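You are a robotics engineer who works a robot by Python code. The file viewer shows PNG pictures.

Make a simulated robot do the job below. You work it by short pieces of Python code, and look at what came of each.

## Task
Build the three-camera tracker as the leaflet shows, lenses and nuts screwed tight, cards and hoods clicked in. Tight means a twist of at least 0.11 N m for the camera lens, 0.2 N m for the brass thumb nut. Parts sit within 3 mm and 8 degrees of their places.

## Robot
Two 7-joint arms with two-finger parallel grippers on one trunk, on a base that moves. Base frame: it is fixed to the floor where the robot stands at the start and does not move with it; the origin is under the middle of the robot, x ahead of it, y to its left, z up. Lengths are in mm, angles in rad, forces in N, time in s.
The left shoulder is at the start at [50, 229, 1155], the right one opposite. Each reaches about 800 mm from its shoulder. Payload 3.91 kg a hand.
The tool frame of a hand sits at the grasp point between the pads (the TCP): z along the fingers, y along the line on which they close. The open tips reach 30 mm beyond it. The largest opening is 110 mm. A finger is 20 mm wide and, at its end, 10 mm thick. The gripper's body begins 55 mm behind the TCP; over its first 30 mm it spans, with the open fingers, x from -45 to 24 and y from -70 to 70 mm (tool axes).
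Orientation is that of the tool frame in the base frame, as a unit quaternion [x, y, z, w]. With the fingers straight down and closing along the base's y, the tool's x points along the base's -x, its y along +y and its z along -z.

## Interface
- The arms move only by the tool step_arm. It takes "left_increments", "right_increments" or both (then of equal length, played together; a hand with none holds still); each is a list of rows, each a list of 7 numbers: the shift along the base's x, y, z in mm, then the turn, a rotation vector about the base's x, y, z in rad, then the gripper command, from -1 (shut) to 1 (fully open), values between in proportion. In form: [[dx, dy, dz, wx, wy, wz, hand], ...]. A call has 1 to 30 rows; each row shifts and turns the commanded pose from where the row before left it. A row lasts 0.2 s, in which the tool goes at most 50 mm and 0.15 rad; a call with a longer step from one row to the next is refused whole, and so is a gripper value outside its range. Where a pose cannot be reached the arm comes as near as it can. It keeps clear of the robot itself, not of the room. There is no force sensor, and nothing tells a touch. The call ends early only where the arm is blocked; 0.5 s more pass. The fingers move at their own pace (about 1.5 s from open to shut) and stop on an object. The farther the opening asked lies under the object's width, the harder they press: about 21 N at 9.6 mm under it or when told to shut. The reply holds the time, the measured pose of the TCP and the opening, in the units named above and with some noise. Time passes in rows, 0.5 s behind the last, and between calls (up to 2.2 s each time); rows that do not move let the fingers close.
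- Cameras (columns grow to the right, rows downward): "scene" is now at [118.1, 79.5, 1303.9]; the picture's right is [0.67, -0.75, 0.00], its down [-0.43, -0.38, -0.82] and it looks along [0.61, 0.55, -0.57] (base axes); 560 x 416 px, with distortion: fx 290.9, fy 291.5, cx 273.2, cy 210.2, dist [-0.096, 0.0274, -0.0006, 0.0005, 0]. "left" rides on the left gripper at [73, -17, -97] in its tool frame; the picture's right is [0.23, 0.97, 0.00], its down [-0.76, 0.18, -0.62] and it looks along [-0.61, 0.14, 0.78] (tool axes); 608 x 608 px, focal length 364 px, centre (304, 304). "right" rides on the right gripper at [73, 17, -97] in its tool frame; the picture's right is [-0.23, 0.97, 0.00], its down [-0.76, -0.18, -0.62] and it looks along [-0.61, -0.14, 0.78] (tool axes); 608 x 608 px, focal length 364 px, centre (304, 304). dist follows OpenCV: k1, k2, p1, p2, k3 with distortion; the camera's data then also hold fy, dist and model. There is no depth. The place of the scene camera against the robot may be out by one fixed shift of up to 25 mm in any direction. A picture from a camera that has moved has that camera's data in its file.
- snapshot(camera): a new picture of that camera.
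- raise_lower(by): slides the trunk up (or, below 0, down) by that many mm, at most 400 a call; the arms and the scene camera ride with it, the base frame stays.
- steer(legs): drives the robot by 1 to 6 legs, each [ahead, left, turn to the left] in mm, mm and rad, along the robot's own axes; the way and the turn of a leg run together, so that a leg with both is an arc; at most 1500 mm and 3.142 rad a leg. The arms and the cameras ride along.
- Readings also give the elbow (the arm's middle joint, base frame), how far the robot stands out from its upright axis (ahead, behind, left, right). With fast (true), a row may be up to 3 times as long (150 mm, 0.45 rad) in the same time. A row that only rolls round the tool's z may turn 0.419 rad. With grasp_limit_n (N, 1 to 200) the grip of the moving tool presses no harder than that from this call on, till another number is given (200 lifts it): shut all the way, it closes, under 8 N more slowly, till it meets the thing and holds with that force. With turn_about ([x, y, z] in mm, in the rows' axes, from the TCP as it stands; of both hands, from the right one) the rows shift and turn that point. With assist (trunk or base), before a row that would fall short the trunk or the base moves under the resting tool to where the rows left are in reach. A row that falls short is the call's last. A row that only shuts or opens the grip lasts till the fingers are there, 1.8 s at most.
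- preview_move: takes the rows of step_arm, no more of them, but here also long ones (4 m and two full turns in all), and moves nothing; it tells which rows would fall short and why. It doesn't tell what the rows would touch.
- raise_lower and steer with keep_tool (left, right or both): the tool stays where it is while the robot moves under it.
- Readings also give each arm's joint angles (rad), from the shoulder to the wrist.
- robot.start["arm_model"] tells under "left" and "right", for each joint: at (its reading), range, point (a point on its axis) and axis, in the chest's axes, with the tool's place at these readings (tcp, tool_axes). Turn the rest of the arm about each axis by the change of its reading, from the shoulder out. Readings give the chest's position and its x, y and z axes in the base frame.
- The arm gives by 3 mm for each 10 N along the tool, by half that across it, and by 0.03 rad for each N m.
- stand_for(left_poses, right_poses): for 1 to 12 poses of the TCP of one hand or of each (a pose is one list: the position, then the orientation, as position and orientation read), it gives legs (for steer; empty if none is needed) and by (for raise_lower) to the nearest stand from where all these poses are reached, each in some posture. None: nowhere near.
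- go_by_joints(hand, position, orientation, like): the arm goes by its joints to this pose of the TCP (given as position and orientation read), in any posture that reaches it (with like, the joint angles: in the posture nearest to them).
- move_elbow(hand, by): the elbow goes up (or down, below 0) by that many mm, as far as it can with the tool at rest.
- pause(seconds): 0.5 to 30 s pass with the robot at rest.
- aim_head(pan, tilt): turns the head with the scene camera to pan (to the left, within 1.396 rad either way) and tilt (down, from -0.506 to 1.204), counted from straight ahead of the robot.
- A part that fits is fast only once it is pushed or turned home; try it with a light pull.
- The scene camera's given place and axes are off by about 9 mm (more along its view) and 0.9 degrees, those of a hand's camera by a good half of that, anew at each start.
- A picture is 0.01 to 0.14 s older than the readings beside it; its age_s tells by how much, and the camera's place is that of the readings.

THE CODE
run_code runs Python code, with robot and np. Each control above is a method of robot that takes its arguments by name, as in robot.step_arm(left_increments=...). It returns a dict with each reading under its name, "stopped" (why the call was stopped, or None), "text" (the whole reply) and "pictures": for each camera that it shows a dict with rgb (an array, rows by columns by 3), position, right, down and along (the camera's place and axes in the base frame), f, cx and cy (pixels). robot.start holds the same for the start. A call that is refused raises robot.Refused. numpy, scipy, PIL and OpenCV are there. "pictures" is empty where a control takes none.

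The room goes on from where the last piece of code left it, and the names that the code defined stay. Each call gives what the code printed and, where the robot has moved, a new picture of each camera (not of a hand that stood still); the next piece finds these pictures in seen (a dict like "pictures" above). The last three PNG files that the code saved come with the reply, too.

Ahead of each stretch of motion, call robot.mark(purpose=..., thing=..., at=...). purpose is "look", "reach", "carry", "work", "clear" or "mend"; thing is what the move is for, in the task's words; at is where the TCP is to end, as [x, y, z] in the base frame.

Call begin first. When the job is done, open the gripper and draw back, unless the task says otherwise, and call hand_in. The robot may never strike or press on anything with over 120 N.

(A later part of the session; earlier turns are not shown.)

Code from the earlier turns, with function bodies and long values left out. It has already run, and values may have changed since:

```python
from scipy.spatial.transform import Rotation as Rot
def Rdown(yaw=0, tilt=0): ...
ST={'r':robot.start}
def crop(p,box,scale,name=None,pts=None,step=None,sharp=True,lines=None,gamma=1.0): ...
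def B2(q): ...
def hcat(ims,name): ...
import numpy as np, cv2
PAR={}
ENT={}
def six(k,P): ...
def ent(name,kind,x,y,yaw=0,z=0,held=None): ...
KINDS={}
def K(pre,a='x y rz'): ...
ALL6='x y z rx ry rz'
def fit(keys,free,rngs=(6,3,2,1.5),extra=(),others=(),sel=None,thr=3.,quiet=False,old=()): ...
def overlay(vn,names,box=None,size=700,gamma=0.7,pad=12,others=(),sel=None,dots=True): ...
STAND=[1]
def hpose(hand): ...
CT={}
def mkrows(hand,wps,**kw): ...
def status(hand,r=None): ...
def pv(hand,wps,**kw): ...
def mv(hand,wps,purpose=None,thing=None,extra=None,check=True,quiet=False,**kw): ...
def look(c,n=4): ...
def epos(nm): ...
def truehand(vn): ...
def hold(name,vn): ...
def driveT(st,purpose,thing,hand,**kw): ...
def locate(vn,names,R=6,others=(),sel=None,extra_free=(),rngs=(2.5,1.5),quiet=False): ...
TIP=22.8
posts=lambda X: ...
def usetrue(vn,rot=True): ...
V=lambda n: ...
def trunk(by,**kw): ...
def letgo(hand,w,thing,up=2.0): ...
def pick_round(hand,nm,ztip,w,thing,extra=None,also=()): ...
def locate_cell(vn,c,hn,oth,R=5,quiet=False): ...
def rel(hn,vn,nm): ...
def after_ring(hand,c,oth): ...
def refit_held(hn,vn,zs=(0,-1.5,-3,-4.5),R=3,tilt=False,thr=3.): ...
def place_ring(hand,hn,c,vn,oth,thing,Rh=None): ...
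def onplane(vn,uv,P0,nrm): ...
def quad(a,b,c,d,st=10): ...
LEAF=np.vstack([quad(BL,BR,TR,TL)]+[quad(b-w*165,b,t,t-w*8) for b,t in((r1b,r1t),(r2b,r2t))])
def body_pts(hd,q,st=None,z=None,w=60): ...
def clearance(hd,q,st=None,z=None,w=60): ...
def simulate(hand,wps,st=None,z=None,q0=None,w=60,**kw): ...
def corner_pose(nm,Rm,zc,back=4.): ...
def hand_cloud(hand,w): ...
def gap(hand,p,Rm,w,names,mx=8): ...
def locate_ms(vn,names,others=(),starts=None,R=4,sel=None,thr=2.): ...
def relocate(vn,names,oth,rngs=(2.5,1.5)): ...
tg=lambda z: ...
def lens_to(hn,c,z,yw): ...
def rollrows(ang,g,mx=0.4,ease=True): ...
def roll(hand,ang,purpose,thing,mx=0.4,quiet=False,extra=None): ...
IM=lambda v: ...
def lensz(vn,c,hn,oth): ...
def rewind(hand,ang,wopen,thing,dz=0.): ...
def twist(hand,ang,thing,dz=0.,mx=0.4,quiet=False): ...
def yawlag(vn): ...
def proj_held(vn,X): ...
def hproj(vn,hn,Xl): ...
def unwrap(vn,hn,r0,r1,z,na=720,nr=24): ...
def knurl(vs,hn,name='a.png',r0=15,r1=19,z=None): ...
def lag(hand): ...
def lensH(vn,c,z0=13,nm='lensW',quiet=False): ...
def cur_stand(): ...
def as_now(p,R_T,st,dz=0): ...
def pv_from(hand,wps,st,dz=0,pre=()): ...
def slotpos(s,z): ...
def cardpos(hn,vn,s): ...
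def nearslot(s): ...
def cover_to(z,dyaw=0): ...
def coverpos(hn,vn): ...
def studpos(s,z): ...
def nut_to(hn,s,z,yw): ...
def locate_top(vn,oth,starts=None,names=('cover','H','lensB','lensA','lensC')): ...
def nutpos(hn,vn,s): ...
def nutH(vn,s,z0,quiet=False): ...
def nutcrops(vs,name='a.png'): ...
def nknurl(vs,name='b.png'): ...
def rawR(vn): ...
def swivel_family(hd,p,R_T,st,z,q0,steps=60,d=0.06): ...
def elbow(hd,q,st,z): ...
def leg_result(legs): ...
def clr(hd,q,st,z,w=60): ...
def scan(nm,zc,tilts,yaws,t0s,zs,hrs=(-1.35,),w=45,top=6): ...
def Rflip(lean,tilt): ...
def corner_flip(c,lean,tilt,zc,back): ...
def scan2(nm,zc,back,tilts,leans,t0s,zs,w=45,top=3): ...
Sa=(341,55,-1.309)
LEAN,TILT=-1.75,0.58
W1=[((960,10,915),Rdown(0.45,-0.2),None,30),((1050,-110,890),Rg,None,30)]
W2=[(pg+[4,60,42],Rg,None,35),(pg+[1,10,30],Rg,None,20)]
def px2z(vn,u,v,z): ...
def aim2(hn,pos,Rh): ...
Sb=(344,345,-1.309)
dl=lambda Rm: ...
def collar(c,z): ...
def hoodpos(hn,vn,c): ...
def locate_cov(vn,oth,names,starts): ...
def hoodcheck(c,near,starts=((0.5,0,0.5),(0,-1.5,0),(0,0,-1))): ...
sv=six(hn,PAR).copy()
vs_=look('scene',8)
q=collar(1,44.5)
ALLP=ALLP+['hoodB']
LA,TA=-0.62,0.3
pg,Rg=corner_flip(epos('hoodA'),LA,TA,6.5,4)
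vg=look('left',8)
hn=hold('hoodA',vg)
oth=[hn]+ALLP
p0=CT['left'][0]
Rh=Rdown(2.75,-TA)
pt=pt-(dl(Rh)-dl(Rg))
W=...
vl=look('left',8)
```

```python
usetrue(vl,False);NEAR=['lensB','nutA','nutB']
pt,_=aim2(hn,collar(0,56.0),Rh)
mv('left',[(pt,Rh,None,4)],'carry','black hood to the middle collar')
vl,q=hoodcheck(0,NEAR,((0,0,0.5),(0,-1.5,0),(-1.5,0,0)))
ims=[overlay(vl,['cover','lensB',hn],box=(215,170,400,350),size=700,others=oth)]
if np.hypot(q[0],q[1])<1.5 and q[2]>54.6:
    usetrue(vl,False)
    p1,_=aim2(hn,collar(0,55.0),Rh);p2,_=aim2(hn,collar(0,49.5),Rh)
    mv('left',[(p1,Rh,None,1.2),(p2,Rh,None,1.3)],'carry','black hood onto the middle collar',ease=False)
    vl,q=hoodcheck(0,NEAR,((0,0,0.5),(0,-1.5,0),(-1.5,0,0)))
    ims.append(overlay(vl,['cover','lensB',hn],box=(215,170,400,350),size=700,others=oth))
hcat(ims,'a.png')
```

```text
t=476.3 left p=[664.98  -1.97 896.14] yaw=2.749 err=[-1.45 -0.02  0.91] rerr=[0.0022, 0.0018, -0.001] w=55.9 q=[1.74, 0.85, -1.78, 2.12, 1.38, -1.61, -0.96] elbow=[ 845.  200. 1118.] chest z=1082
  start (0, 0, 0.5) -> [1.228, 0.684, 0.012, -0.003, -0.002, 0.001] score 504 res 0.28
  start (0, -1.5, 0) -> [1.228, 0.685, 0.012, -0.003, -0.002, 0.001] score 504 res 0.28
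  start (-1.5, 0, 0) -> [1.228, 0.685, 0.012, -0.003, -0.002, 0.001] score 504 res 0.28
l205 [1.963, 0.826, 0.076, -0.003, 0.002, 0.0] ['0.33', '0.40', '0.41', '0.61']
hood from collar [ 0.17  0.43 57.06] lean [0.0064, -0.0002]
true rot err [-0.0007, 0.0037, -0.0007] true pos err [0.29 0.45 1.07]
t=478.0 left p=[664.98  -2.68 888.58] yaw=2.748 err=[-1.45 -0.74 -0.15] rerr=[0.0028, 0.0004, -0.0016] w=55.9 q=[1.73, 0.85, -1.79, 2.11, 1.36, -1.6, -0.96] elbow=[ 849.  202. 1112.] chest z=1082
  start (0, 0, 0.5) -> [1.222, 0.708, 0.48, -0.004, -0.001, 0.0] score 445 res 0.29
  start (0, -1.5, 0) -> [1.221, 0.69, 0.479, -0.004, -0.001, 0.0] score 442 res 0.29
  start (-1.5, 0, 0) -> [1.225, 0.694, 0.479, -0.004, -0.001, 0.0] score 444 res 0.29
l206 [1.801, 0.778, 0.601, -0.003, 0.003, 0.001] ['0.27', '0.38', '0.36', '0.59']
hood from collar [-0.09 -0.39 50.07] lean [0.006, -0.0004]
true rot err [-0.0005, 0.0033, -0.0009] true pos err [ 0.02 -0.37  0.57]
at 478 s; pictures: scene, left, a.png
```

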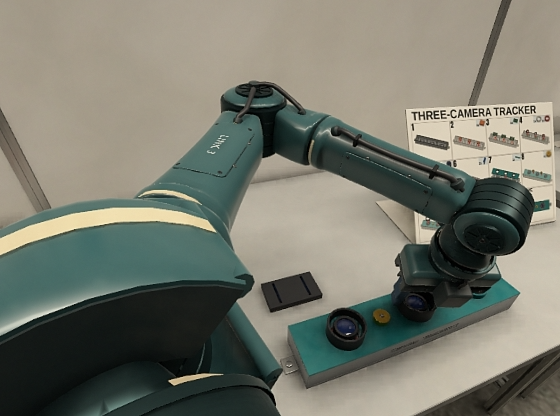

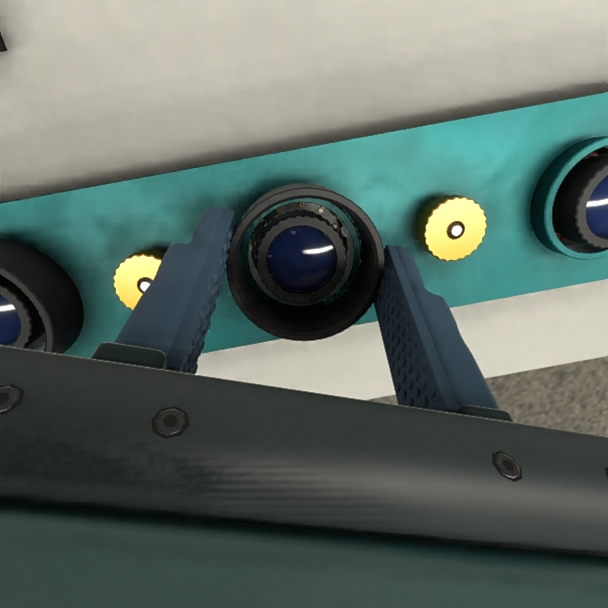

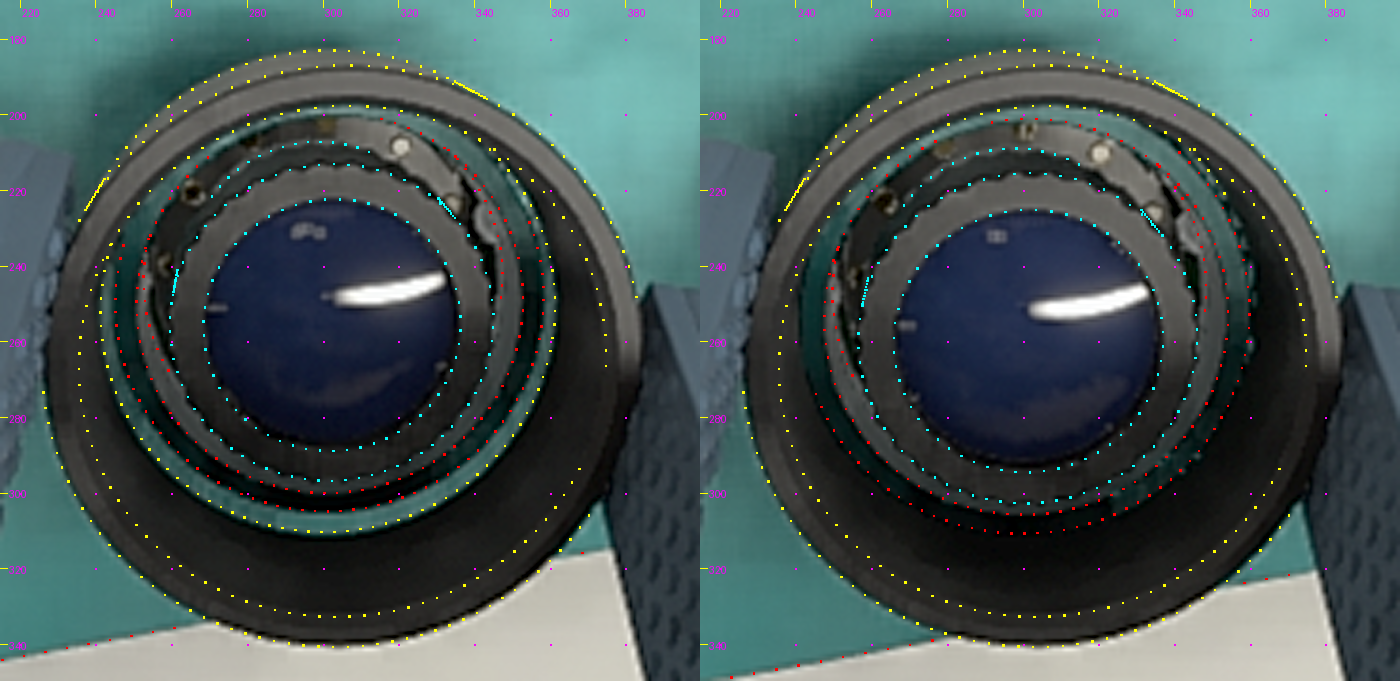

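```python
p0=CT['left'][0]
mv('left',[(p0+[0,0,-11.5],None,None,1.6)],'work','press the black hood home',ease=False)
vl,q=hoodcheck(0,NEAR,((1,0.5,0.5),(0,-1.5,0),(-1.5,0,0)));sv=six(hn,PAR).copy();refit_held(hn,vl,zs=(0,1.5,3),tilt=True);q2=hoodpos(hn,vl,0)
for k,v_ in zip(K(hn,ALL6),sv): PAR[k]=v_
overlay(vl,['cover','lensB',hn],box=(215,170,400,350),size=700,others=oth).save('a.png')
if q[2]<45.2:
    e=truehand(vl)[0][2]-CT['left'][0][2]
    mv('left',[(CT['left'][0]+[0,0,e+1.8],None,None,2.6)],'work','light pull on the black hood',ease=False)
    vl,q=hoodcheck(0,NEAR,((1,0.5,0.5),(0,-1.5,0),(-1.5,0,0)))
```

```text
t=479.7 left p=[664.91  -2.1  883.17] yaw=2.751 err=[-1.52 -0.16  5.94] rerr=[-0.0014, -0.0021, 0.0005] w=55.9 q=[1.71, 0.85, -1.8, 2.11, 1.34, -1.59, -0.96] elbow=[ 847.  200. 1106.] chest z=1082
  start (1, 0.5, 0.5) -> [1.467, 0.656, 0.663, -0.004, -0.001, -0.001] score 423 res 0.28
  start (0, -1.5, 0) -> [1.468, 0.653, 0.662, -0.004, -0.001, -0.001] score 423 res 0.28
  start (-1.5, 0, 0) -> [1.468, 0.653, 0.662, -0.004, -0.001, -0.001] score 423 res 0.28
l207 [2.041, 0.781, 0.806, -0.003, 0.002, -0.001] ['0.28', '0.42', '0.30', '0.62']
hood from collar [ 0.23  0.11 44.85] lean [0.003, 0.0038]
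true rot err [-0.0047, 0.0004, -0.0002] true pos err [0.24 0.26 6.85]
hoodAh [7.969, -0.082, -30.72, -0.015, -0.296, -2.504] res 0.60 n 257
hood from collar [ 0.27  0.17 44.85] lean [-0.0089, -0.0075]
t=480.7 left p=[664.85  -1.42 884.56] yaw=2.749 err=[-1.58  0.52 -1.32] rerr=[0.001, -0.0001, -0.0005] w=55.9 q=[1.71, 0.85, -1.8, 2.12, 1.34, -1.6, -0.95] elbow=[ 848.  202. 1111.] chest z=1083
  start (1, 0.5, 0.5) -> [1.569, 0.047, -0.688, -0.004, -0.001, -0.0] score 430 res 0.26
  start (0, -1.5, 0) -> [1.57, 0.046, -0.688, -0.004, -0.001, -0.0] score 430 res 0.26
  start (-1.5, 0, 0) -> [1.57, 0.046, -0.688, -0.004, -0.001, -0.0] score 430 res 0.26
l208 [2.09, 0.223, -0.581, -0.004, 0.002, -0.0] ['0.27', '0.45', '0.40', '0.65']
hood from collar [ 0.24  0.14 44.83] lean [0.0044, 0.0025]
true rot err [-0.0034, 0.0018, -0.0006] true pos err [ 0.29  0.25 -1.82]
at 481 s; pictures: scene, left, a.png
```

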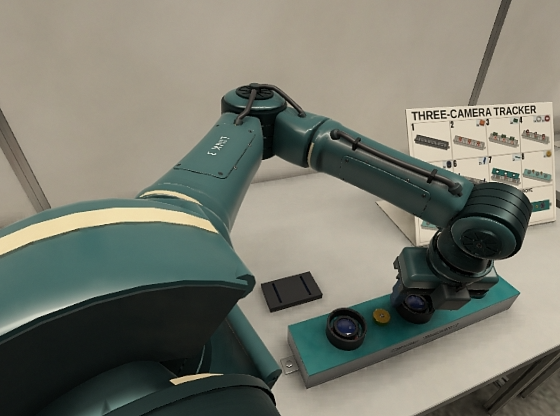

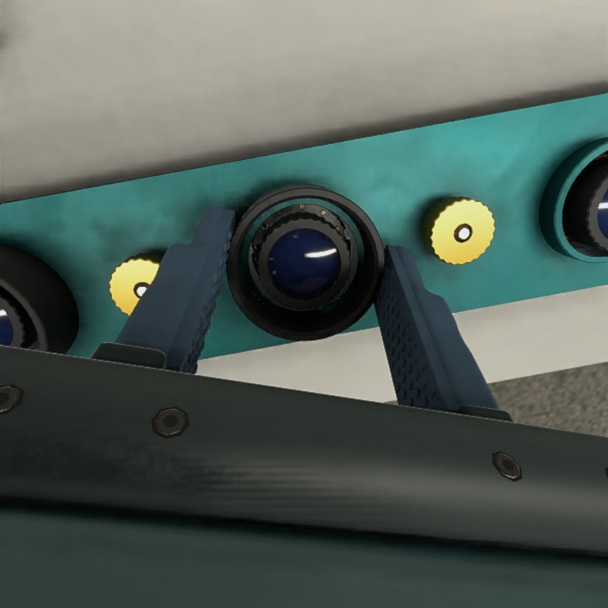

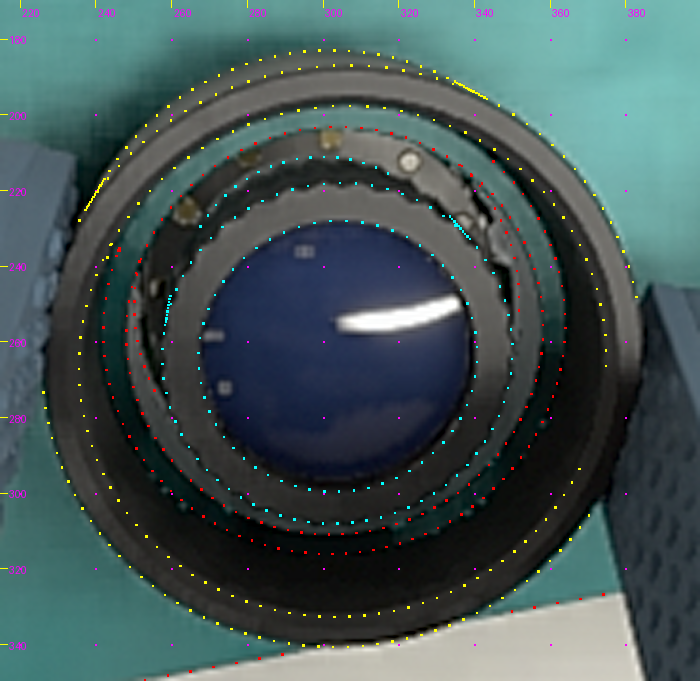

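```python
import inspect
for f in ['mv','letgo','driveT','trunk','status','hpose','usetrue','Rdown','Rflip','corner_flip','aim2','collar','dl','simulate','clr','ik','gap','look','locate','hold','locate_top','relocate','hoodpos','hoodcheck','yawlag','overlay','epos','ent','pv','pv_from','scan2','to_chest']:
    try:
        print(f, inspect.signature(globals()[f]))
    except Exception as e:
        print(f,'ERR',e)
print(ALLP)
status()
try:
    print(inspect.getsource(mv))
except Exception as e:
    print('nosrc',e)
```

```text
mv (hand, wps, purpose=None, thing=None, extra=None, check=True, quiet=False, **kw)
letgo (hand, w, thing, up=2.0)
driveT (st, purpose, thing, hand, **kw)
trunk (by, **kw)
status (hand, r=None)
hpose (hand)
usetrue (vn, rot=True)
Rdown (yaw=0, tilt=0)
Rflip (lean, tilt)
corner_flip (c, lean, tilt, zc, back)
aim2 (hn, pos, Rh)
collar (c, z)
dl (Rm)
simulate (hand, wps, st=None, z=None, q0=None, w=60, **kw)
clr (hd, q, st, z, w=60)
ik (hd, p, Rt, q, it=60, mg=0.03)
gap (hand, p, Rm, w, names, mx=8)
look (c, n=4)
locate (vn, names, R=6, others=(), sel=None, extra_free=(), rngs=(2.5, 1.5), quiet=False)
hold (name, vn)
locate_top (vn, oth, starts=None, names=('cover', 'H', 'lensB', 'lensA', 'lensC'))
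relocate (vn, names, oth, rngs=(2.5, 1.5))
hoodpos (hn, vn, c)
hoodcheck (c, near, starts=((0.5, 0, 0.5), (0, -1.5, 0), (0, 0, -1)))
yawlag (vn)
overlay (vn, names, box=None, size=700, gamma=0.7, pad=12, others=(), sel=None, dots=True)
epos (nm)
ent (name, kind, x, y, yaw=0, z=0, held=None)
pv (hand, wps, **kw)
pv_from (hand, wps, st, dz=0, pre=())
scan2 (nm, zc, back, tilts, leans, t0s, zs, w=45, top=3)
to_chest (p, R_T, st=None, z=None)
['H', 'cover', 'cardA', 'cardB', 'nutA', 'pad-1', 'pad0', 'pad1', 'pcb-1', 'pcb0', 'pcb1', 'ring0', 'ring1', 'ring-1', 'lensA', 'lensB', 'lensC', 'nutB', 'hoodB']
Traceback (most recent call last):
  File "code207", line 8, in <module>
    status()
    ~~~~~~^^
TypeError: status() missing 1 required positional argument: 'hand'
at 481 s; pictures: none, as the robot has not moved
```

```python
import dis
status('left'); status('right')
print(hpose('left'))
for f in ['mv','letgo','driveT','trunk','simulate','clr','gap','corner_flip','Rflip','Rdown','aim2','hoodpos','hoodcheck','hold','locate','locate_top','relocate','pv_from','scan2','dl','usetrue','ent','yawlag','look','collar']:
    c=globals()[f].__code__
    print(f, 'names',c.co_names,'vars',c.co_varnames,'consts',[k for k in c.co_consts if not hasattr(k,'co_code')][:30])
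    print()
```

```text
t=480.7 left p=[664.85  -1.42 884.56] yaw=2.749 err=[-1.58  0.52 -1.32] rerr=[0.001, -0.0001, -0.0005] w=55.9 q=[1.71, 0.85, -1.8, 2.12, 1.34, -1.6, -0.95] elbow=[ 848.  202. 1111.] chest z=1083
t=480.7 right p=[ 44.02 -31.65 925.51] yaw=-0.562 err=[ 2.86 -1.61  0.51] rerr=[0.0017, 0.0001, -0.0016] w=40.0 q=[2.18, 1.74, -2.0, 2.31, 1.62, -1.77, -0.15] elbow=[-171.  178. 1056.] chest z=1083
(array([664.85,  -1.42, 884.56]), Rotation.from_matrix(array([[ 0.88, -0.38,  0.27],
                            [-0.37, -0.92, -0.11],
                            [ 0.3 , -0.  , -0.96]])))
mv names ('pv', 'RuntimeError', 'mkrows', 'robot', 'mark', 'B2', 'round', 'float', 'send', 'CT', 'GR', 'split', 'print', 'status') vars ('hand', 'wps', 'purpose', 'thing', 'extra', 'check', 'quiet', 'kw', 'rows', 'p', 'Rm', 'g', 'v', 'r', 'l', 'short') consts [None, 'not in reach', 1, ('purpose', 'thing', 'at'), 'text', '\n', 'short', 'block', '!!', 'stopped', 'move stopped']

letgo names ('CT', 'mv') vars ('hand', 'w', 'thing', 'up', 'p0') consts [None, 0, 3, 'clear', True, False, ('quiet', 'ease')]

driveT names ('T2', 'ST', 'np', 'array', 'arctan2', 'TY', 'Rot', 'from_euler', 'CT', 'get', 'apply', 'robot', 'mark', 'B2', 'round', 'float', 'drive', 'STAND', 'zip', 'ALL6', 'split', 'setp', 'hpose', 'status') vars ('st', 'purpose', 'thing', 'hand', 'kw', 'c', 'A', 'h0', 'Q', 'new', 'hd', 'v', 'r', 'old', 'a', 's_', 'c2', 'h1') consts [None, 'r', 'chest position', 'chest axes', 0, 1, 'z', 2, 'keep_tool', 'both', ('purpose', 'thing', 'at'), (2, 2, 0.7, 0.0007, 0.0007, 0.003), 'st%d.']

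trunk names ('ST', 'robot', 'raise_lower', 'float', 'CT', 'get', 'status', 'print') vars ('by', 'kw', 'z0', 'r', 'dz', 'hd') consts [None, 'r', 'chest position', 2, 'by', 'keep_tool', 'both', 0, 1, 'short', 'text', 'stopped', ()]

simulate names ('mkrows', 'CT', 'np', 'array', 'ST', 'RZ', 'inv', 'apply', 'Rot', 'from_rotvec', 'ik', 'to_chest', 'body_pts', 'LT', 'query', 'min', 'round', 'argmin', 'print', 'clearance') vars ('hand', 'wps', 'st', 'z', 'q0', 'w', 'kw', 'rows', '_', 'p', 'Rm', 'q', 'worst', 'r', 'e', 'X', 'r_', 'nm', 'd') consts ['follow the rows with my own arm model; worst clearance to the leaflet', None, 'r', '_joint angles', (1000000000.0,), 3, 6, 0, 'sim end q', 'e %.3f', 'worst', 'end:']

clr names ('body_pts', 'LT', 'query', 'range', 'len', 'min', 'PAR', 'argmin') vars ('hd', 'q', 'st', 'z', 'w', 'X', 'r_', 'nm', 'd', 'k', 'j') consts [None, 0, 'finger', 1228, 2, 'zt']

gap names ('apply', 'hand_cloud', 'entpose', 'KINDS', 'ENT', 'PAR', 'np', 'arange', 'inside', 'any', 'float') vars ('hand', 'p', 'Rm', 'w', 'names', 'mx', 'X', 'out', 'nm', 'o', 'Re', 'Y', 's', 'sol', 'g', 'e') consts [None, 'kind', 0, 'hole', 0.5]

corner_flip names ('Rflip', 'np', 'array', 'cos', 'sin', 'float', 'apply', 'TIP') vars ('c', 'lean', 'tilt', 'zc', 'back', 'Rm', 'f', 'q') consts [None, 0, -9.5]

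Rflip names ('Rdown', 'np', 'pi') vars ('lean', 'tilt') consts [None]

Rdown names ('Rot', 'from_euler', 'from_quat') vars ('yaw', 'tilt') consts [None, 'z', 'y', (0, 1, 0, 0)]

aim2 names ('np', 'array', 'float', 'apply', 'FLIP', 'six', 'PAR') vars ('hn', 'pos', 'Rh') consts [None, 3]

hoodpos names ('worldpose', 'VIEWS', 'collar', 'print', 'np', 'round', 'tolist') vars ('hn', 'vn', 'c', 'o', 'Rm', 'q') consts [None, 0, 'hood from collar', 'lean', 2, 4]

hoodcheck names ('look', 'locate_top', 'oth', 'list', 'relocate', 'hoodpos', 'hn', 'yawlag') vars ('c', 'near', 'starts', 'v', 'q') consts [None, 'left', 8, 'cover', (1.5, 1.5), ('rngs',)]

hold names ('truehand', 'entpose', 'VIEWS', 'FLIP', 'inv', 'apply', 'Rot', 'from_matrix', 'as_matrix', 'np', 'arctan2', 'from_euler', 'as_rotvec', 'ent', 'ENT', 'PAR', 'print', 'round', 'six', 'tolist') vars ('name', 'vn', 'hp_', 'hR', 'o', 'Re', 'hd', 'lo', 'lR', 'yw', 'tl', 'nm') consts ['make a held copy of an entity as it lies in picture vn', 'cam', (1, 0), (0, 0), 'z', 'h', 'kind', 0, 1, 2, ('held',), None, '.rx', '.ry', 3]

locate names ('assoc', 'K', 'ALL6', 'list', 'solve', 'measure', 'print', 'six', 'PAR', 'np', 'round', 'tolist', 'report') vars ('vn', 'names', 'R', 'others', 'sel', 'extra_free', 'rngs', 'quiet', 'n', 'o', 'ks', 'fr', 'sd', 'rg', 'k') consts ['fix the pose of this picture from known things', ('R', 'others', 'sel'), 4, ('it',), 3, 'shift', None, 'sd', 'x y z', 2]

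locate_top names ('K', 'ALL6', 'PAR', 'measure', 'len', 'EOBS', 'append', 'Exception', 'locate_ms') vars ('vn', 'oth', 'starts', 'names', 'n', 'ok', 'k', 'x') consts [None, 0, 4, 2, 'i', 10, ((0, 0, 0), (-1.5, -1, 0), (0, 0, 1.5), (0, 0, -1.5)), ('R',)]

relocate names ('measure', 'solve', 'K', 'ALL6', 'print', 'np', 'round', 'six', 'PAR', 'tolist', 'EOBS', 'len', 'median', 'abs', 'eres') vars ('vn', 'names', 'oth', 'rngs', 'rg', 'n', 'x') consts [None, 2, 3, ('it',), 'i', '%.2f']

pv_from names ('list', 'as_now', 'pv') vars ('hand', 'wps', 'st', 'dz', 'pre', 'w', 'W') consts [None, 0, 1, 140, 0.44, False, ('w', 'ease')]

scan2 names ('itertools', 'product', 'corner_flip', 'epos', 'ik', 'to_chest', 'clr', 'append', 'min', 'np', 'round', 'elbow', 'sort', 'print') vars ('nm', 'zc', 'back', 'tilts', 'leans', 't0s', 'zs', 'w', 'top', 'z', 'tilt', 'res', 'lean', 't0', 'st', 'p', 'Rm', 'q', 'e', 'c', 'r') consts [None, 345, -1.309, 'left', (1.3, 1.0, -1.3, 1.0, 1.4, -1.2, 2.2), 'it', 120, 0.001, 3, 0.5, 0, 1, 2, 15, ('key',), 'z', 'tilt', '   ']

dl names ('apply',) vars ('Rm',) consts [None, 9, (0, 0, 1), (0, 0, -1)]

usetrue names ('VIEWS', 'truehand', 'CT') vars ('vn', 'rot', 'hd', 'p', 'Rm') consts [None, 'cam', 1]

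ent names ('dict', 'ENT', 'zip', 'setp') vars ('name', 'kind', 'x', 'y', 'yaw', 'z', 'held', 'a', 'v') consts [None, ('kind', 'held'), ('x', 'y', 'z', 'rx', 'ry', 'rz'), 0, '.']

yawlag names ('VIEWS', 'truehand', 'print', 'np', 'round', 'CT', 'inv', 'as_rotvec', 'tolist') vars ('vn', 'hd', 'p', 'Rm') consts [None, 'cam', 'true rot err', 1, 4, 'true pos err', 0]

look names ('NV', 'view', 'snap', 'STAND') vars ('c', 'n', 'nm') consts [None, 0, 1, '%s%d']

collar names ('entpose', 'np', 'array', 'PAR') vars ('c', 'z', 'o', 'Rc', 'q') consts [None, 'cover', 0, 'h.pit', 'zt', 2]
at 481 s; pictures: none, as the robot has not moved
```

```python
from PIL import Image
s=robot.snapshot(camera='scene')
print(s.keys())
im=s['pictures']['scene']['rgb'] if 'pictures' in s else s['rgb']
Image.fromarray(im).resize((1120,832),Image.LANCZOS).save('sc.png')
print(epos('hoodC'), PAR['zt'], TIP)
print([k for k in ENT])
for k in ['cst','nutA','nutB','hoodB','hoodC','lensC']:
    print(k,ENT[k],np.round(six(k) if False else 0,1) if False else '', epos(k))
print(KINDS['hood'].keys() if isinstance(KINDS['hood'],dict) else KINDS['hood'])
print(CT['left'])
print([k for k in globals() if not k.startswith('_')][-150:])
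```

```text
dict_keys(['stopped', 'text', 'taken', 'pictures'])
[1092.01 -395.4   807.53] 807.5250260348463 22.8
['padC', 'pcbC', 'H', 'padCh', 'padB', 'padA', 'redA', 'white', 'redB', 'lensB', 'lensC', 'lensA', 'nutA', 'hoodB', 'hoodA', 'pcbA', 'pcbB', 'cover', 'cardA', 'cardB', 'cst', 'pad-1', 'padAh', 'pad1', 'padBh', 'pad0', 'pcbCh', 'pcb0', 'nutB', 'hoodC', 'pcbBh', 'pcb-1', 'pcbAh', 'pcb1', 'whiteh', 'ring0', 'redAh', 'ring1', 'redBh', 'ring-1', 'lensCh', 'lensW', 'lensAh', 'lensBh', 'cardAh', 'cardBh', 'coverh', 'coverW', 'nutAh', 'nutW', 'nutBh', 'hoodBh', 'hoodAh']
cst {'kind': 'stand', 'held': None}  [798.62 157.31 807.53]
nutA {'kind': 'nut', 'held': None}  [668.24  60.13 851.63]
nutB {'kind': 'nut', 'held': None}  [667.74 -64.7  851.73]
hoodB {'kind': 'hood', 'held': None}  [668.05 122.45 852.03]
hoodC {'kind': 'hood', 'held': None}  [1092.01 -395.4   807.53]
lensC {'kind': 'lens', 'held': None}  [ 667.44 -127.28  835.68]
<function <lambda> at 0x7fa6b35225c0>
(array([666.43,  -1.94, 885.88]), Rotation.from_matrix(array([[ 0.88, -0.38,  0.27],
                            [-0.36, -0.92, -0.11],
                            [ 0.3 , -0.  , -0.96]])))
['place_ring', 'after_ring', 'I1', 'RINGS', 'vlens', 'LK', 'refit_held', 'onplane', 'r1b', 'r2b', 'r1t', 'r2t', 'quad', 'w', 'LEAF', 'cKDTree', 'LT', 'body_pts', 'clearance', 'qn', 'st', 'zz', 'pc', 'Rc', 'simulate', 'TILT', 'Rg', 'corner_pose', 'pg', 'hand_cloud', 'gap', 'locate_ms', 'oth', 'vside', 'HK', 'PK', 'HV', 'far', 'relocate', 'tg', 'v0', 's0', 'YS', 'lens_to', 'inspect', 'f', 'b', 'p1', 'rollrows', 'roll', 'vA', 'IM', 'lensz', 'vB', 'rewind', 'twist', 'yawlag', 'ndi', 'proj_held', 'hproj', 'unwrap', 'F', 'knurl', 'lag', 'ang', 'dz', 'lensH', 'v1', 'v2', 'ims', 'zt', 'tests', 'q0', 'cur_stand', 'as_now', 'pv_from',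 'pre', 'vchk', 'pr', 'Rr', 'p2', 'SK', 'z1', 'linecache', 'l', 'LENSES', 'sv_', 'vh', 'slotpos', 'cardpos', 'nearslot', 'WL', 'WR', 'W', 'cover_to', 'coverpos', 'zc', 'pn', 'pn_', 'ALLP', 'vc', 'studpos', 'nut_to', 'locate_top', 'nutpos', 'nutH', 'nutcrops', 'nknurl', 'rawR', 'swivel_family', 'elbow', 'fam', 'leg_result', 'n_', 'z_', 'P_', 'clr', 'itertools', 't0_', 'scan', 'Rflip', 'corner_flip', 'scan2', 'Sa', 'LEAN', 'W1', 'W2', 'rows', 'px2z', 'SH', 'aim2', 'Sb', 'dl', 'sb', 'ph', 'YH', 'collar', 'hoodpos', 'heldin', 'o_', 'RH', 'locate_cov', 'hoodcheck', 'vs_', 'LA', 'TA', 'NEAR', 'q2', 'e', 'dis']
at 481 s; pictures: sc.png
```

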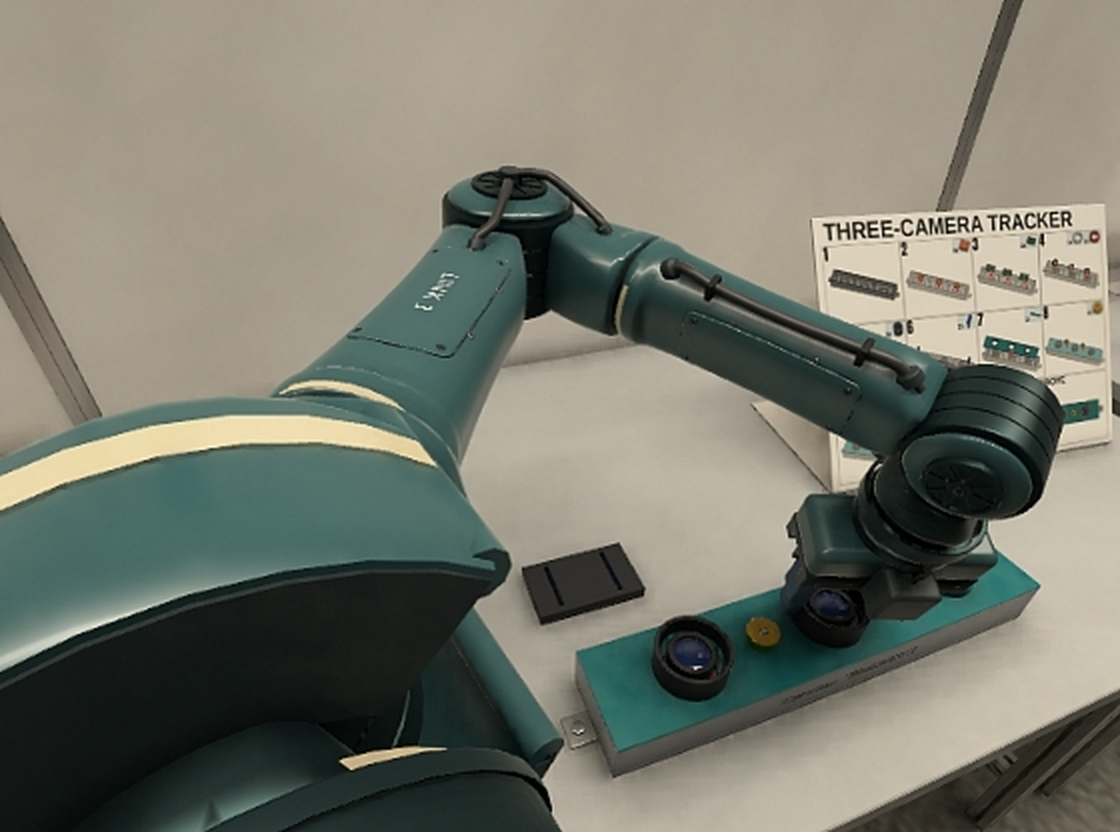

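```python
print(Sa,Sb,LEAN)
for w_ in (W1,W2):
    for x in w_: print('  ',None if x[0] is None else np.round(x[0],1), x[1] if not hasattr(x[1],'apply') else np.round(x[1].apply([0,0,1]),2), x[2:])
    print()
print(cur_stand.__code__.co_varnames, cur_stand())
print(LEAF if not hasattr(LEAF,'shape') else LEAF.shape)
print(KINDS['hood']())
ent('hoodA','hood',*collar(0,44.5)[:2],0,44.5)
if 'hoodA' not in ALLP: ALLP+=['hoodA']
print(epos('hoodA'),epos('hoodB'))
for tilt in (0.7,0.8,0.9):
  for lean in (-1.5,-1.57,-1.3,-1.0):
    p,Rm=corner_flip(collar(-1,44.5),lean,tilt,5,6)
    print(tilt,lean,np.round(p,1),gap('left',p,Rm,56,['cover','nutB','hoodA','nutA']),gap('left',p,Rm,68,['cover','nutB','hoodA']))
```

```text
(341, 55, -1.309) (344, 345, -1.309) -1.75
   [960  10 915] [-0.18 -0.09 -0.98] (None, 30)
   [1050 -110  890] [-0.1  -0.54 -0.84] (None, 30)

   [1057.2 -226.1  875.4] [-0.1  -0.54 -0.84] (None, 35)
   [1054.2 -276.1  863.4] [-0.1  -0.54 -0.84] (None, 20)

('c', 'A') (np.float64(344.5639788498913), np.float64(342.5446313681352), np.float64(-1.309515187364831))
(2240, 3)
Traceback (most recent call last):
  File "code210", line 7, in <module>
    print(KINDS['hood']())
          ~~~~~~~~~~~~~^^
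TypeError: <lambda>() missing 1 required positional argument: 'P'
at 481 s; pictures: none, as the robot has not moved
```

```python
kk=KINDS['hood'](PAR); print(kk if not isinstance(kk,dict) else kk.keys())
ent('hoodA','hood',*collar(0,44.5)[:2],0,44.5)
if 'hoodA' not in ALLP: ALLP+=['hoodA']
print(epos('hoodA'),epos('hoodB'),collar(-1,44.5))
for tilt in (0.6,0.7,0.8,0.9):
  for lean in (-1.57,-1.3,-1.0):
    p,Rm=corner_flip(collar(-1,44.5),lean,tilt,5,6)
    print(tilt,lean,np.round(p,1),gap('left',p,Rm,56,['cover','nutB','hoodA','nutA']),gap('left',p,Rm,68,['cover','nutB','hoodA']))
```

```text
[('tube', 0, 0, 0, np.float64(22.326148640983345), np.float64(28.14344056366454), np.float64(24.76397217247338), 'tbsiu')]
[667.77  -2.48 852.03] [668.05 122.45 852.03] [ 667.79 -127.32  852.03]
0.6 -1.57 [ 667.8 -116.3  881.2] {'cover': 4.0} {'cover': 7.0}
0.6 -1.3 [ 664.8 -116.7  881.2] {'cover': 4.0} {'cover': 7.0}
0.6 -1.0 [ 661.8 -118.   881.2] {'cover': 4.0} {'cover': 7.0}
0.7 -1.57 [ 667.8 -113.9  880.6] {'cover': 4.5} {'cover': 7.0}
0.7 -1.3 [ 664.2 -114.4  880.6] {'cover': 4.5} {'cover': 7.0}
0.7 -1.0 [ 660.5 -116.   880.6] {'cover': 4.5} {'cover': 7.0}
0.8 -1.57 [ 667.8 -111.6  879.7] {'cover': 4.5} {'cover': 7.0}
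0.8 -1.3 [ 663.6 -112.2  879.7] {'cover': 4.5} {'cover': 7.0}
0.8 -1.0 [ 659.3 -114.1  879.7] {'cover': 4.5} {'cover': 7.0}
0.9 -1.57 [ 667.8 -109.4  878.6] {'cover': 4.5} {'cover': 7.0}
0.9 -1.3 [ 663.  -110.   878.6] {'cover': 4.5, 'hoodA': 3.5} {'cover': 7.0, 'hoodA': 3.5}
0.9 -1.0 [ 658.1 -112.2  878.6] {'cover': 4.5, 'hoodA': 3.5} {'cover': 7.0, 'hoodA': 3.5}
at 481 s; pictures: none, as the robot has not moved
```

```python
for tilt in (0.8,0.85,0.9):
    p,Rm=corner_flip(collar(-1,44.5),-1.57,tilt,5,2)
    print(tilt,np.round(p,1),gap('left',p,Rm,56,['cover','nutB','hoodA','nutA'],mx=25))
scan2('hoodC',5,2,(0.8,0.85),(-1.65,-1.5,-1.35),(20,0,-20,-40),(960,1000,1040,1083),w=74,top=3)
```

```text
0.8 [ 667.8 -115.6  879.7] {'cover': 4.0, 'nutB': 23.0, 'hoodA': 14.5}
0.85 [ 667.8 -114.5  879.2] {'cover': 4.0, 'nutB': 19.0, 'hoodA': 13.0}
0.9 [ 667.8 -113.4  878.6] {'cover': 4.5, 'nutB': 15.0, 'hoodA': 12.0}
hoodC z 960 tilt 0.8
    -1.5 -20 [ 1.22  1.33 -1.04  0.99  1.86 -1.02  2.47] [889. -19. 938.] [29. 77. 38.] fore
    -1.5 0 [ 1.25  1.25 -1.03  0.91  1.82 -1.03  2.47] [887. -21. 935.] [28. 77. 38.] fore
    -1.5 -40 [ 1.19  1.4  -1.06  1.05  1.91 -1.    2.46] [889. -18. 943.] [28. 77. 38.] fore
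hoodC z 960 tilt 0.85
    -1.5 0 [ 1.21  1.28 -1.02  0.95  1.88 -0.97  2.44] [888. -11. 933.] [35. 77. 34.] fore
    -1.5 -20 [ 1.18  1.35 -1.03  1.02  1.93 -0.95  2.44] [889. -10. 937.] [35. 77. 34.] fore
    -1.65 -40 [ 1.19  1.35 -1.02  0.91  2.06 -1.1   2.19] [889. -32. 938.] [34. 69. 34.] fore
hoodC z 1000 tilt 0.8
    -1.5 -20 [ 1.12  1.32 -1.05  0.98  1.93 -0.93  2.41] [888. -18. 968.] [23. 77. 38.] fore
    -1.5 0 [ 1.15  1.25 -1.04  0.91  1.88 -0.95  2.41] [886. -19. 963.] [22. 77. 38.] fore
    -1.5 -40 [ 1.09  1.39 -1.07  1.04  1.99 -0.9   2.4 ] [889. -17. 975.] [21. 77. 38.] fore
hoodC z 1000 tilt 0.85
    -1.5 0 [ 1.11  1.27 -1.02  0.94  1.95 -0.89  2.38] [887. -11. 962.] [29. 77. 34.] fore
    -1.5 -20 [ 1.07  1.35 -1.04  1.    2.01 -0.86  2.37] [888. -10. 968.] [29. 77. 34.] fore
    -1.5 20 [ 1.15  1.2  -1.02  0.85  1.9  -0.91  2.38] [884. -13. 957.] [28. 77. 34.] fore
hoodC z 1040 tilt 0.8
    -1.5 -20 [ 1.02  1.3  -1.05  0.95  2.01 -0.85  2.34] [886. -21. 996.] [15. 77. 38.] fore
    -1.5 0 [ 1.06  1.23 -1.03  0.87  1.95 -0.87  2.34] [884. -22. 990.] [15. 77. 38.] fore
    -1.5 -40 [ 0.99  1.37 -1.07  1.01  2.07 -0.82  2.32] [ 888.  -21. 1004.] [14. 77. 38.] fore
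hoodC z 1040 tilt 0.85
    -1.5 0 [ 1.02  1.25 -1.02  0.9   2.02 -0.82  2.3 ] [884. -14. 988.] [22. 77. 34.] fore
    -1.5 -20 [ 0.98  1.32 -1.03  0.97  2.09 -0.79  2.29] [887. -14. 996.] [22. 77. 34.] fore
    -1.5 20 [ 1.06  1.17 -1.01  0.81  1.97 -0.85  2.3 ] [881. -17. 983.] [20. 77. 34.] fore
hoodC z 1083 tilt 0.8
    -1.5 -20 [ 0.93  1.25 -1.03  0.89  2.08 -0.78  2.24] [ 883.  -29. 1023.] [ 7. 77. 38.] fore
    -1.5 0 [ 0.98  1.18 -1.02  0.81  2.02 -0.81  2.25] [ 880.  -30. 1016.] [ 6. 77. 38.] fore
    -1.5 -40 [ 0.89  1.32 -1.06  0.96  2.15 -0.75  2.22] [ 886.  -29. 1032.] [ 6. 77. 38.] fore
hoodC z 1083 tilt 0.85
    -1.5 -20 [ 0.89  1.27 -1.02  0.91  2.17 -0.74  2.18] [ 883.  -22. 1022.] [13. 77. 34.] fore
    -1.5 0 [ 0.93  1.19 -1.    0.83  2.1  -0.77  2.19] [ 880.  -23. 1014.] [13. 77. 34.] fore
    -1.5 -40 [ 0.85  1.33 -1.05  0.97  2.25 -0.71  2.15] [ 885.  -23. 1031.] [11. 77. 34.] fore
at 481 s; pictures: none, as the robot has not moved
```

```python
print(robot.start['chest position'] if 'chest position' in robot.start else [k for k in robot.start])
am=robot.start['arm_model']['left']
print(am if len(str(am))<2500 else str(am)[:2500])
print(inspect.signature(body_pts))
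q=np.array([1.09,1.31,-1.03,0.97,1.98,-0.87,2.38])
X,r_,nm=body_pts('left',q,st=(344,-10,-1.309),z=1000,w=74)
for x,r,n in zip(X,r_,nm): 
    if n!='finger': print(n,np.round(x),r)
print({k:v for k,v in ST['r'].items() if k not in('pictures','text')})
```

```text
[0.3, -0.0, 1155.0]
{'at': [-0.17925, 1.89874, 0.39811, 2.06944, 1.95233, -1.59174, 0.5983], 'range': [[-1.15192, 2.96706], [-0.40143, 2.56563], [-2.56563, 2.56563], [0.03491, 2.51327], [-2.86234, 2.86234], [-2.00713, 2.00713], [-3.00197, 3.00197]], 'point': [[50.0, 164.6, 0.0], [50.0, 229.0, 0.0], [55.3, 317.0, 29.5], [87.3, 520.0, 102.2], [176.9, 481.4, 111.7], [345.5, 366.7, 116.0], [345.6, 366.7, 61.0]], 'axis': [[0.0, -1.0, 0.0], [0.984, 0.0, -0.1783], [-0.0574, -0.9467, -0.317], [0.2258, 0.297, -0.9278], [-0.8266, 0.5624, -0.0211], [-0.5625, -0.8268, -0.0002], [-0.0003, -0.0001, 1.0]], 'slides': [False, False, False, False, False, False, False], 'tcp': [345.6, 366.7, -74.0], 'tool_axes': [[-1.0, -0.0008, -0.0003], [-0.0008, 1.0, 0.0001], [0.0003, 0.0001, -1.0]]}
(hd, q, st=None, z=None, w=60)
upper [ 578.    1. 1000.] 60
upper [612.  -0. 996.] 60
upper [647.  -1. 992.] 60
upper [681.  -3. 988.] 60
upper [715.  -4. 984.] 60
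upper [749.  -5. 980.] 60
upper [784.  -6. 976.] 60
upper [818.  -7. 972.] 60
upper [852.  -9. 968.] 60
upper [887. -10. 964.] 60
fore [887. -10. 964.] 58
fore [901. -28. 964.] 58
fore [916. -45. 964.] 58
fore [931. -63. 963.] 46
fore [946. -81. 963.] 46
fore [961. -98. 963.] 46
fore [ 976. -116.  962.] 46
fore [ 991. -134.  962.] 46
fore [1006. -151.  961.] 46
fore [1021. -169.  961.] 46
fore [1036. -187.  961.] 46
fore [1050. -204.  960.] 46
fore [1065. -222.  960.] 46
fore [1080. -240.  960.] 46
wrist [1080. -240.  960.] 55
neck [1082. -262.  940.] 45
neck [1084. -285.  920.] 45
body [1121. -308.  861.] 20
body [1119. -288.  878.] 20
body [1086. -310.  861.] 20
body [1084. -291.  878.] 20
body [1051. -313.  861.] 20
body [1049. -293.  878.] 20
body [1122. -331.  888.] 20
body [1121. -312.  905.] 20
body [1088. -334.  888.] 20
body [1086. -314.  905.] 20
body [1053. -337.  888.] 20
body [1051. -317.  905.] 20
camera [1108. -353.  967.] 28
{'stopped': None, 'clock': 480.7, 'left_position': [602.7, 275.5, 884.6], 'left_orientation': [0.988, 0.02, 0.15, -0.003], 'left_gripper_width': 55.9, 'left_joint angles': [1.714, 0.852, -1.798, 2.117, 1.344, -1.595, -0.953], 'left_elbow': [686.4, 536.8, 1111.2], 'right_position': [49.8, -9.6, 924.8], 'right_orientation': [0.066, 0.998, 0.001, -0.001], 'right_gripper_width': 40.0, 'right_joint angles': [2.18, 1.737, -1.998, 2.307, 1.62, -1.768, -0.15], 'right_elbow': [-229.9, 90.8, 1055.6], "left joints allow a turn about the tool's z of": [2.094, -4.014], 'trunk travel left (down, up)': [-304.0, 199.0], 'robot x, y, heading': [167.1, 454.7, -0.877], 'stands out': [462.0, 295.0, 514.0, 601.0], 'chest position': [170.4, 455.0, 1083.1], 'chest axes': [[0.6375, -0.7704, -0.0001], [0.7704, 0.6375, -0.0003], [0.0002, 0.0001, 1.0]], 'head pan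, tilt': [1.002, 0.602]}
at 481 s; pictures: none, as the robot has not moved
```

```python
TC=0.85; LC=-1.5
pC,RC=corner_flip(epos('hoodC'),LC,TC,5,2)
print(pC)
Sc=(344,-10,-1.309)
dT=342.5-Sc[1]; dZ=83
p0=hpose('left')[0]
Rent=Rflip(LC,0.7)
pent=np.array([1070,-130,885.])
WA=[(np.array([p0[0],p0[1],925]),Rh,None,20),(pent+[0,dT,dZ],Rent,76,45)]
simulate('left',WA,w=76)
print(pv('left',WA))
```

```text
[1091.1  -382.58  834.71]
sim end q [-0.3   2.39 -1.19  1.45  0.88  1.04 -2.01] e 0.000 worst (202, 'finger', array([739.,  40., 933.])) end: finger 377 wall 98 low body 178
PREVIEW left hand would fall short: row 10, 11, 12, 13, 14 (row 10: joint 7 at its end (1 is at the shoulder); short by 5.0 mm and 0.017 rad; another posture of the arm reaches the last pose; with assist the robot looks for a place from which the rows are in reach)
False
at 481 s; pictures: scene
```

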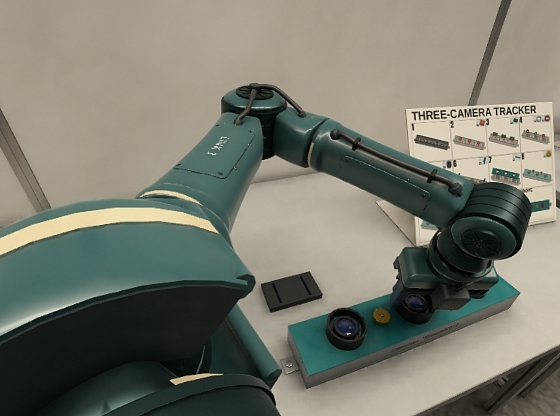

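```python
def tiltR(v):  # tilt vector: direction the fingers lean to, length = angle
    v=np.asarray(v,float); return Rot.from_rotvec([v[1],-v[0],0])
def RY(lean_yaw,v): return tiltR(v)*Rflip(lean_yaw,0)
l0=2.75-np.pi
print((RY(l0,0.3*np.array([np.cos(l0),np.sin(l0)]))*Rh.inv()).magnitude())
def swing(pa,pb,la,lb,va,vb,n,wa=None,wb=None,mid=None):
    out=[]
    for k in range(1,n+1):
        u=k/n
        # trapezoid profile
        a=0.15
        s=(u*u/(2*a) if u<a else (u-a/2 if u<1-a else 1-a-(1-u)**2/(2*a)))/(1-a)
        p=(1-s)*np.array(pa)+s*np.array(pb) if mid is None else (1-s)**2*np.array(pa)+2*s*(1-s)*np.array(mid)+s*s*np.array(pb)
        out.append((p,RY(la+s*(lb-la),(1-s)*np.array(va)+s*np.array(vb)),None if wb is None else wa+s*(wb-wa),140))
    return out
tv=lambda l,t: t*np.array([np.cos(l),np.sin(l)])
pup=np.array([p0[0],p0[1],918])
WA=[(pup,Rh,None,17)]+swing(pup,pent+[0,dT,dZ],l0,LC+2*np.pi,tv(l0,0.3),tv(LC,0.7),24,66,76,mid=(760,70,975))
simulate('left',WA,w=76,ease=False) if False else None
rows,_,_,_=mkrows('left',WA,w=0.3,ease=False); print(len(rows), np.round(np.abs(np.array(rows)).max(0),3))
print(pv('left',WA,w=0.3,ease=False))
```

```text
6.420820654093935e-17
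26 [19.3  24.14 16.06  0.11  0.12  0.24  1.  ]
True
at 481 s; pictures: scene
```

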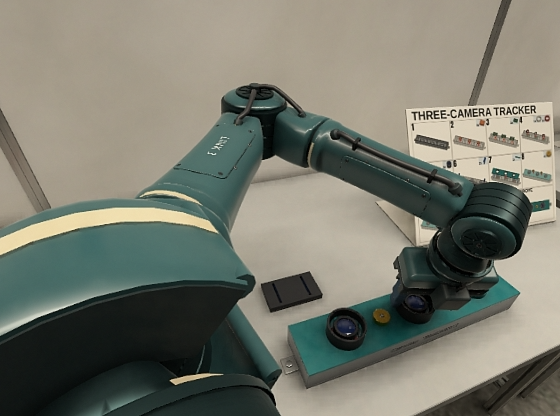

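```python
letgo('left',66,'black hood',up=0)
WA[0]=(pup,Rh,None,17)
simulate('left',WA,w=76)
```

```text
sim end q [ 1.93  2.   -1.63  1.45  1.87 -1.3   2.38] e 0.000 worst (190, 'finger', array([713.,  31., 939.])) end: finger 377 wall 98 low upper 177
at 481 s; pictures: scene, left
```

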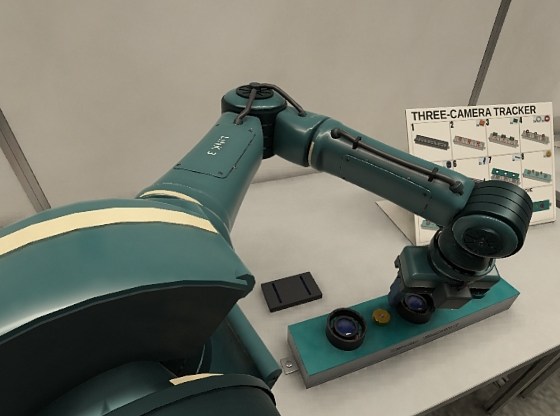

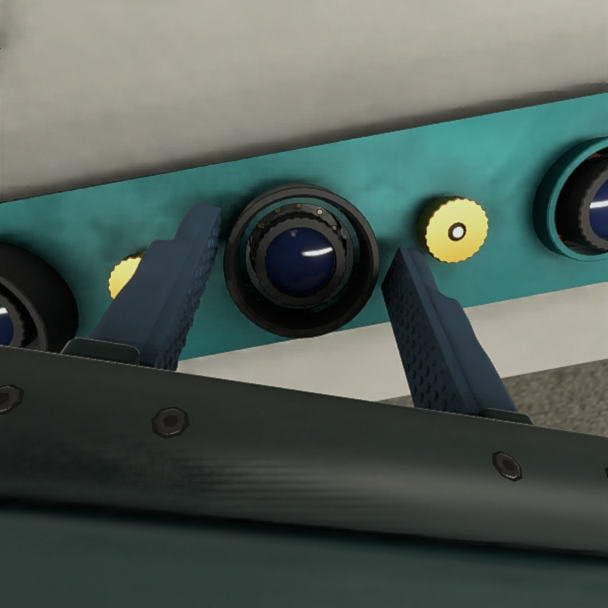

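```python
mv('left',WA,'reach','black hood',w=0.3,ease=False,extra=dict(fast=True))
qn=np.array(ST['r']['left_joint angles'])
print(clr('left',qn,Sc,1000,76))
```

```text
t=487.3 left p=[1069.71  221.66  968.67] yaw=1.647 err=[-0.29 -0.84  0.67] rerr=[0.0016, 0.0001, 0.0053] w=76.2 q=[1.92, 2.01, -1.63, 1.48, 1.86, -1.29, 2.4] elbow=[ 829.  533. 1044.] chest z=1083
(np.float64(103.88379712793079), np.float64(102.54846804180534), np.float64(91.7632030314993), 'camera')
at 487 s; pictures: scene, left
```

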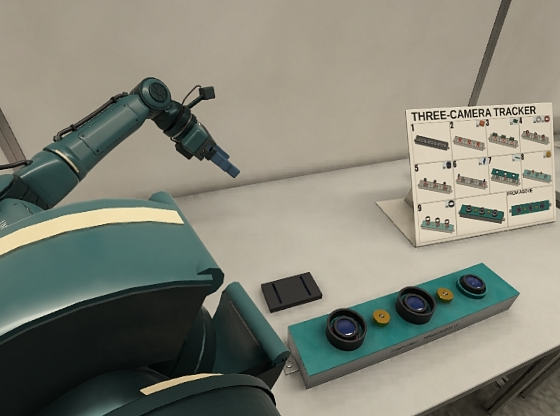

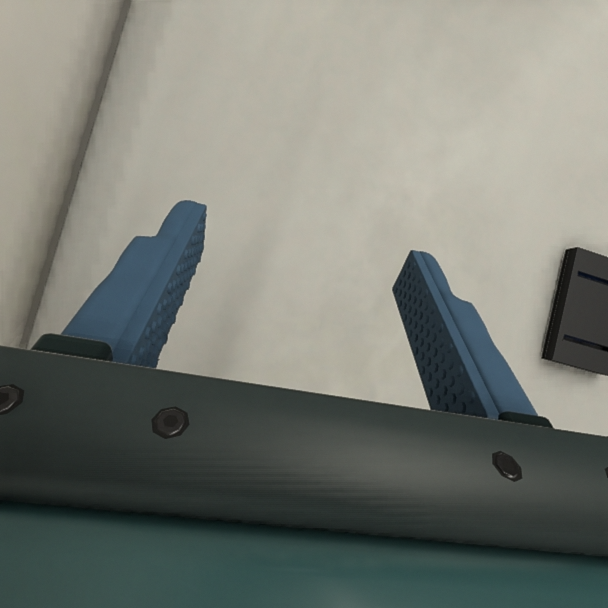

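```python
robot.mark(purpose='reach',thing='black hood',at=[round(float(x),1) for x in B2(CT['left'][0]-[0,0,83])])
trunk(-83)
driveT(Sc,'reach','black hood','left')
print(cur_stand(),STAND)
qn=np.array(ST['r']['left_joint angles'])
print(clr('left',qn,None,None,76))
```

```text
t=488.9 left p=[1070.13  221.91  886.16] yaw=1.644 err=[ 0.13 -0.59  0.76] rerr=[0.0007, -0.0014, 0.0036] w=76.2 q=[1.93, 2.01, -1.63, 1.48, 1.86, -1.3, 2.4] elbow=[831. 531. 960.] chest z=1000
t=488.9 right p=[ 44.99 -31.97 843.77] yaw=-0.562 err=[ 3.82 -1.93  1.37] rerr=[0.0011, 0.0014, -0.0013] w=40.0 q=[2.16, 1.74, -1.98, 2.31, 1.62, -1.76, -0.15] elbow=[-168.  179.  974.] chest z=1000
leg [340.24 -91.45   0.  ] stop None  chest T [ 343.89   -8.2  1001.2 ] hrel -1.3094 [317.2, 134.7, -0.884] [0. 0. 1.]
t=491.3 left p=[1066.4  -129.71  884.62] yaw=1.645 err=[-3.14 -1.74 -0.78] rerr=[0.0026, -0.0025, 0.0055] w=76.2 q=[1.93, 2.01, -1.63, 1.48, 1.86, -1.3, 2.4] elbow=[831. 180. 957.] chest z=1001
t=491.3 right p=[  42.35 -381.64  842.7 ] yaw=-0.562 err=[ 1.62 -1.07  0.3 ] rerr=[0.001, 0.001, -0.002] w=40.0 q=[2.16, 1.74, -1.98, 2.31, 1.62, -1.76, -0.15] elbow=[-165. -177.  978.] chest z=1001
(np.float64(343.8859189473934), np.float64(-8.202728186813715), np.float64(-1.3093743845696033)) [9]
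(np.float64(102.89453343555277), np.float64(102.74671163038511), np.float64(92.19261284683739), 'camera')
at 491 s; pictures: scene, right, left
```

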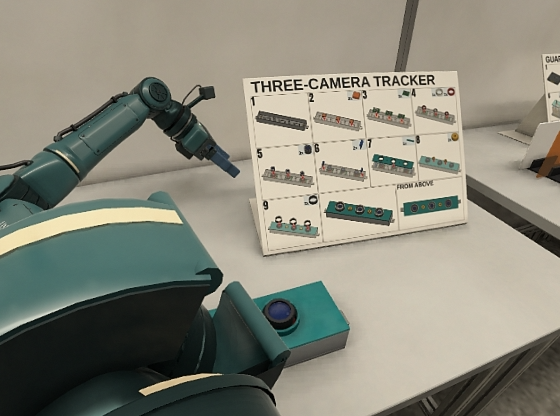

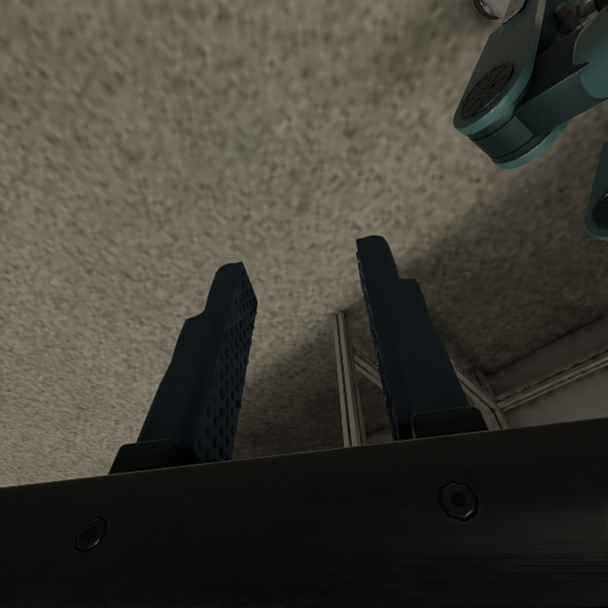

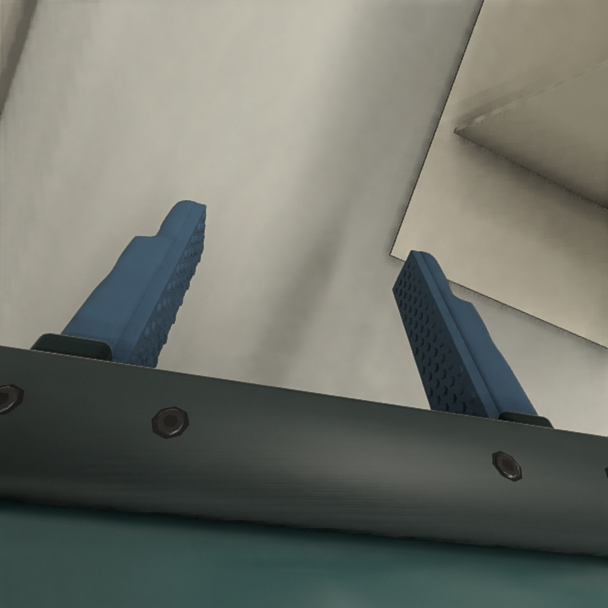

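```python
ppre=pC+np.array([-3,38,28])
WB=[(np.array([1082,-240,876.]),RC,None,30),(ppre,RC,None,25)]
simulate('left',WB,w=76)
simulate('left',WB+[(pC,RC,None,10)],w=76)
print(pv('left',WB+[(pC,RC,None,10)]))
```

```text
sim end q [ 1.91  1.45 -2.02  1.1   2.23 -0.81  2.33] e 0.000 worst (38, 'fore', array([1088., -345.,  863.])) end: fore 38 wall 79 low body 62
sim end q [ 1.77  1.31 -2.03  0.96  2.42 -0.73  2.22] e 0.000 worst (19, 'fore', array([1091., -383.,  835.])) end: fore 19 wall 76 low body 34
True
at 491 s; pictures: scene
```

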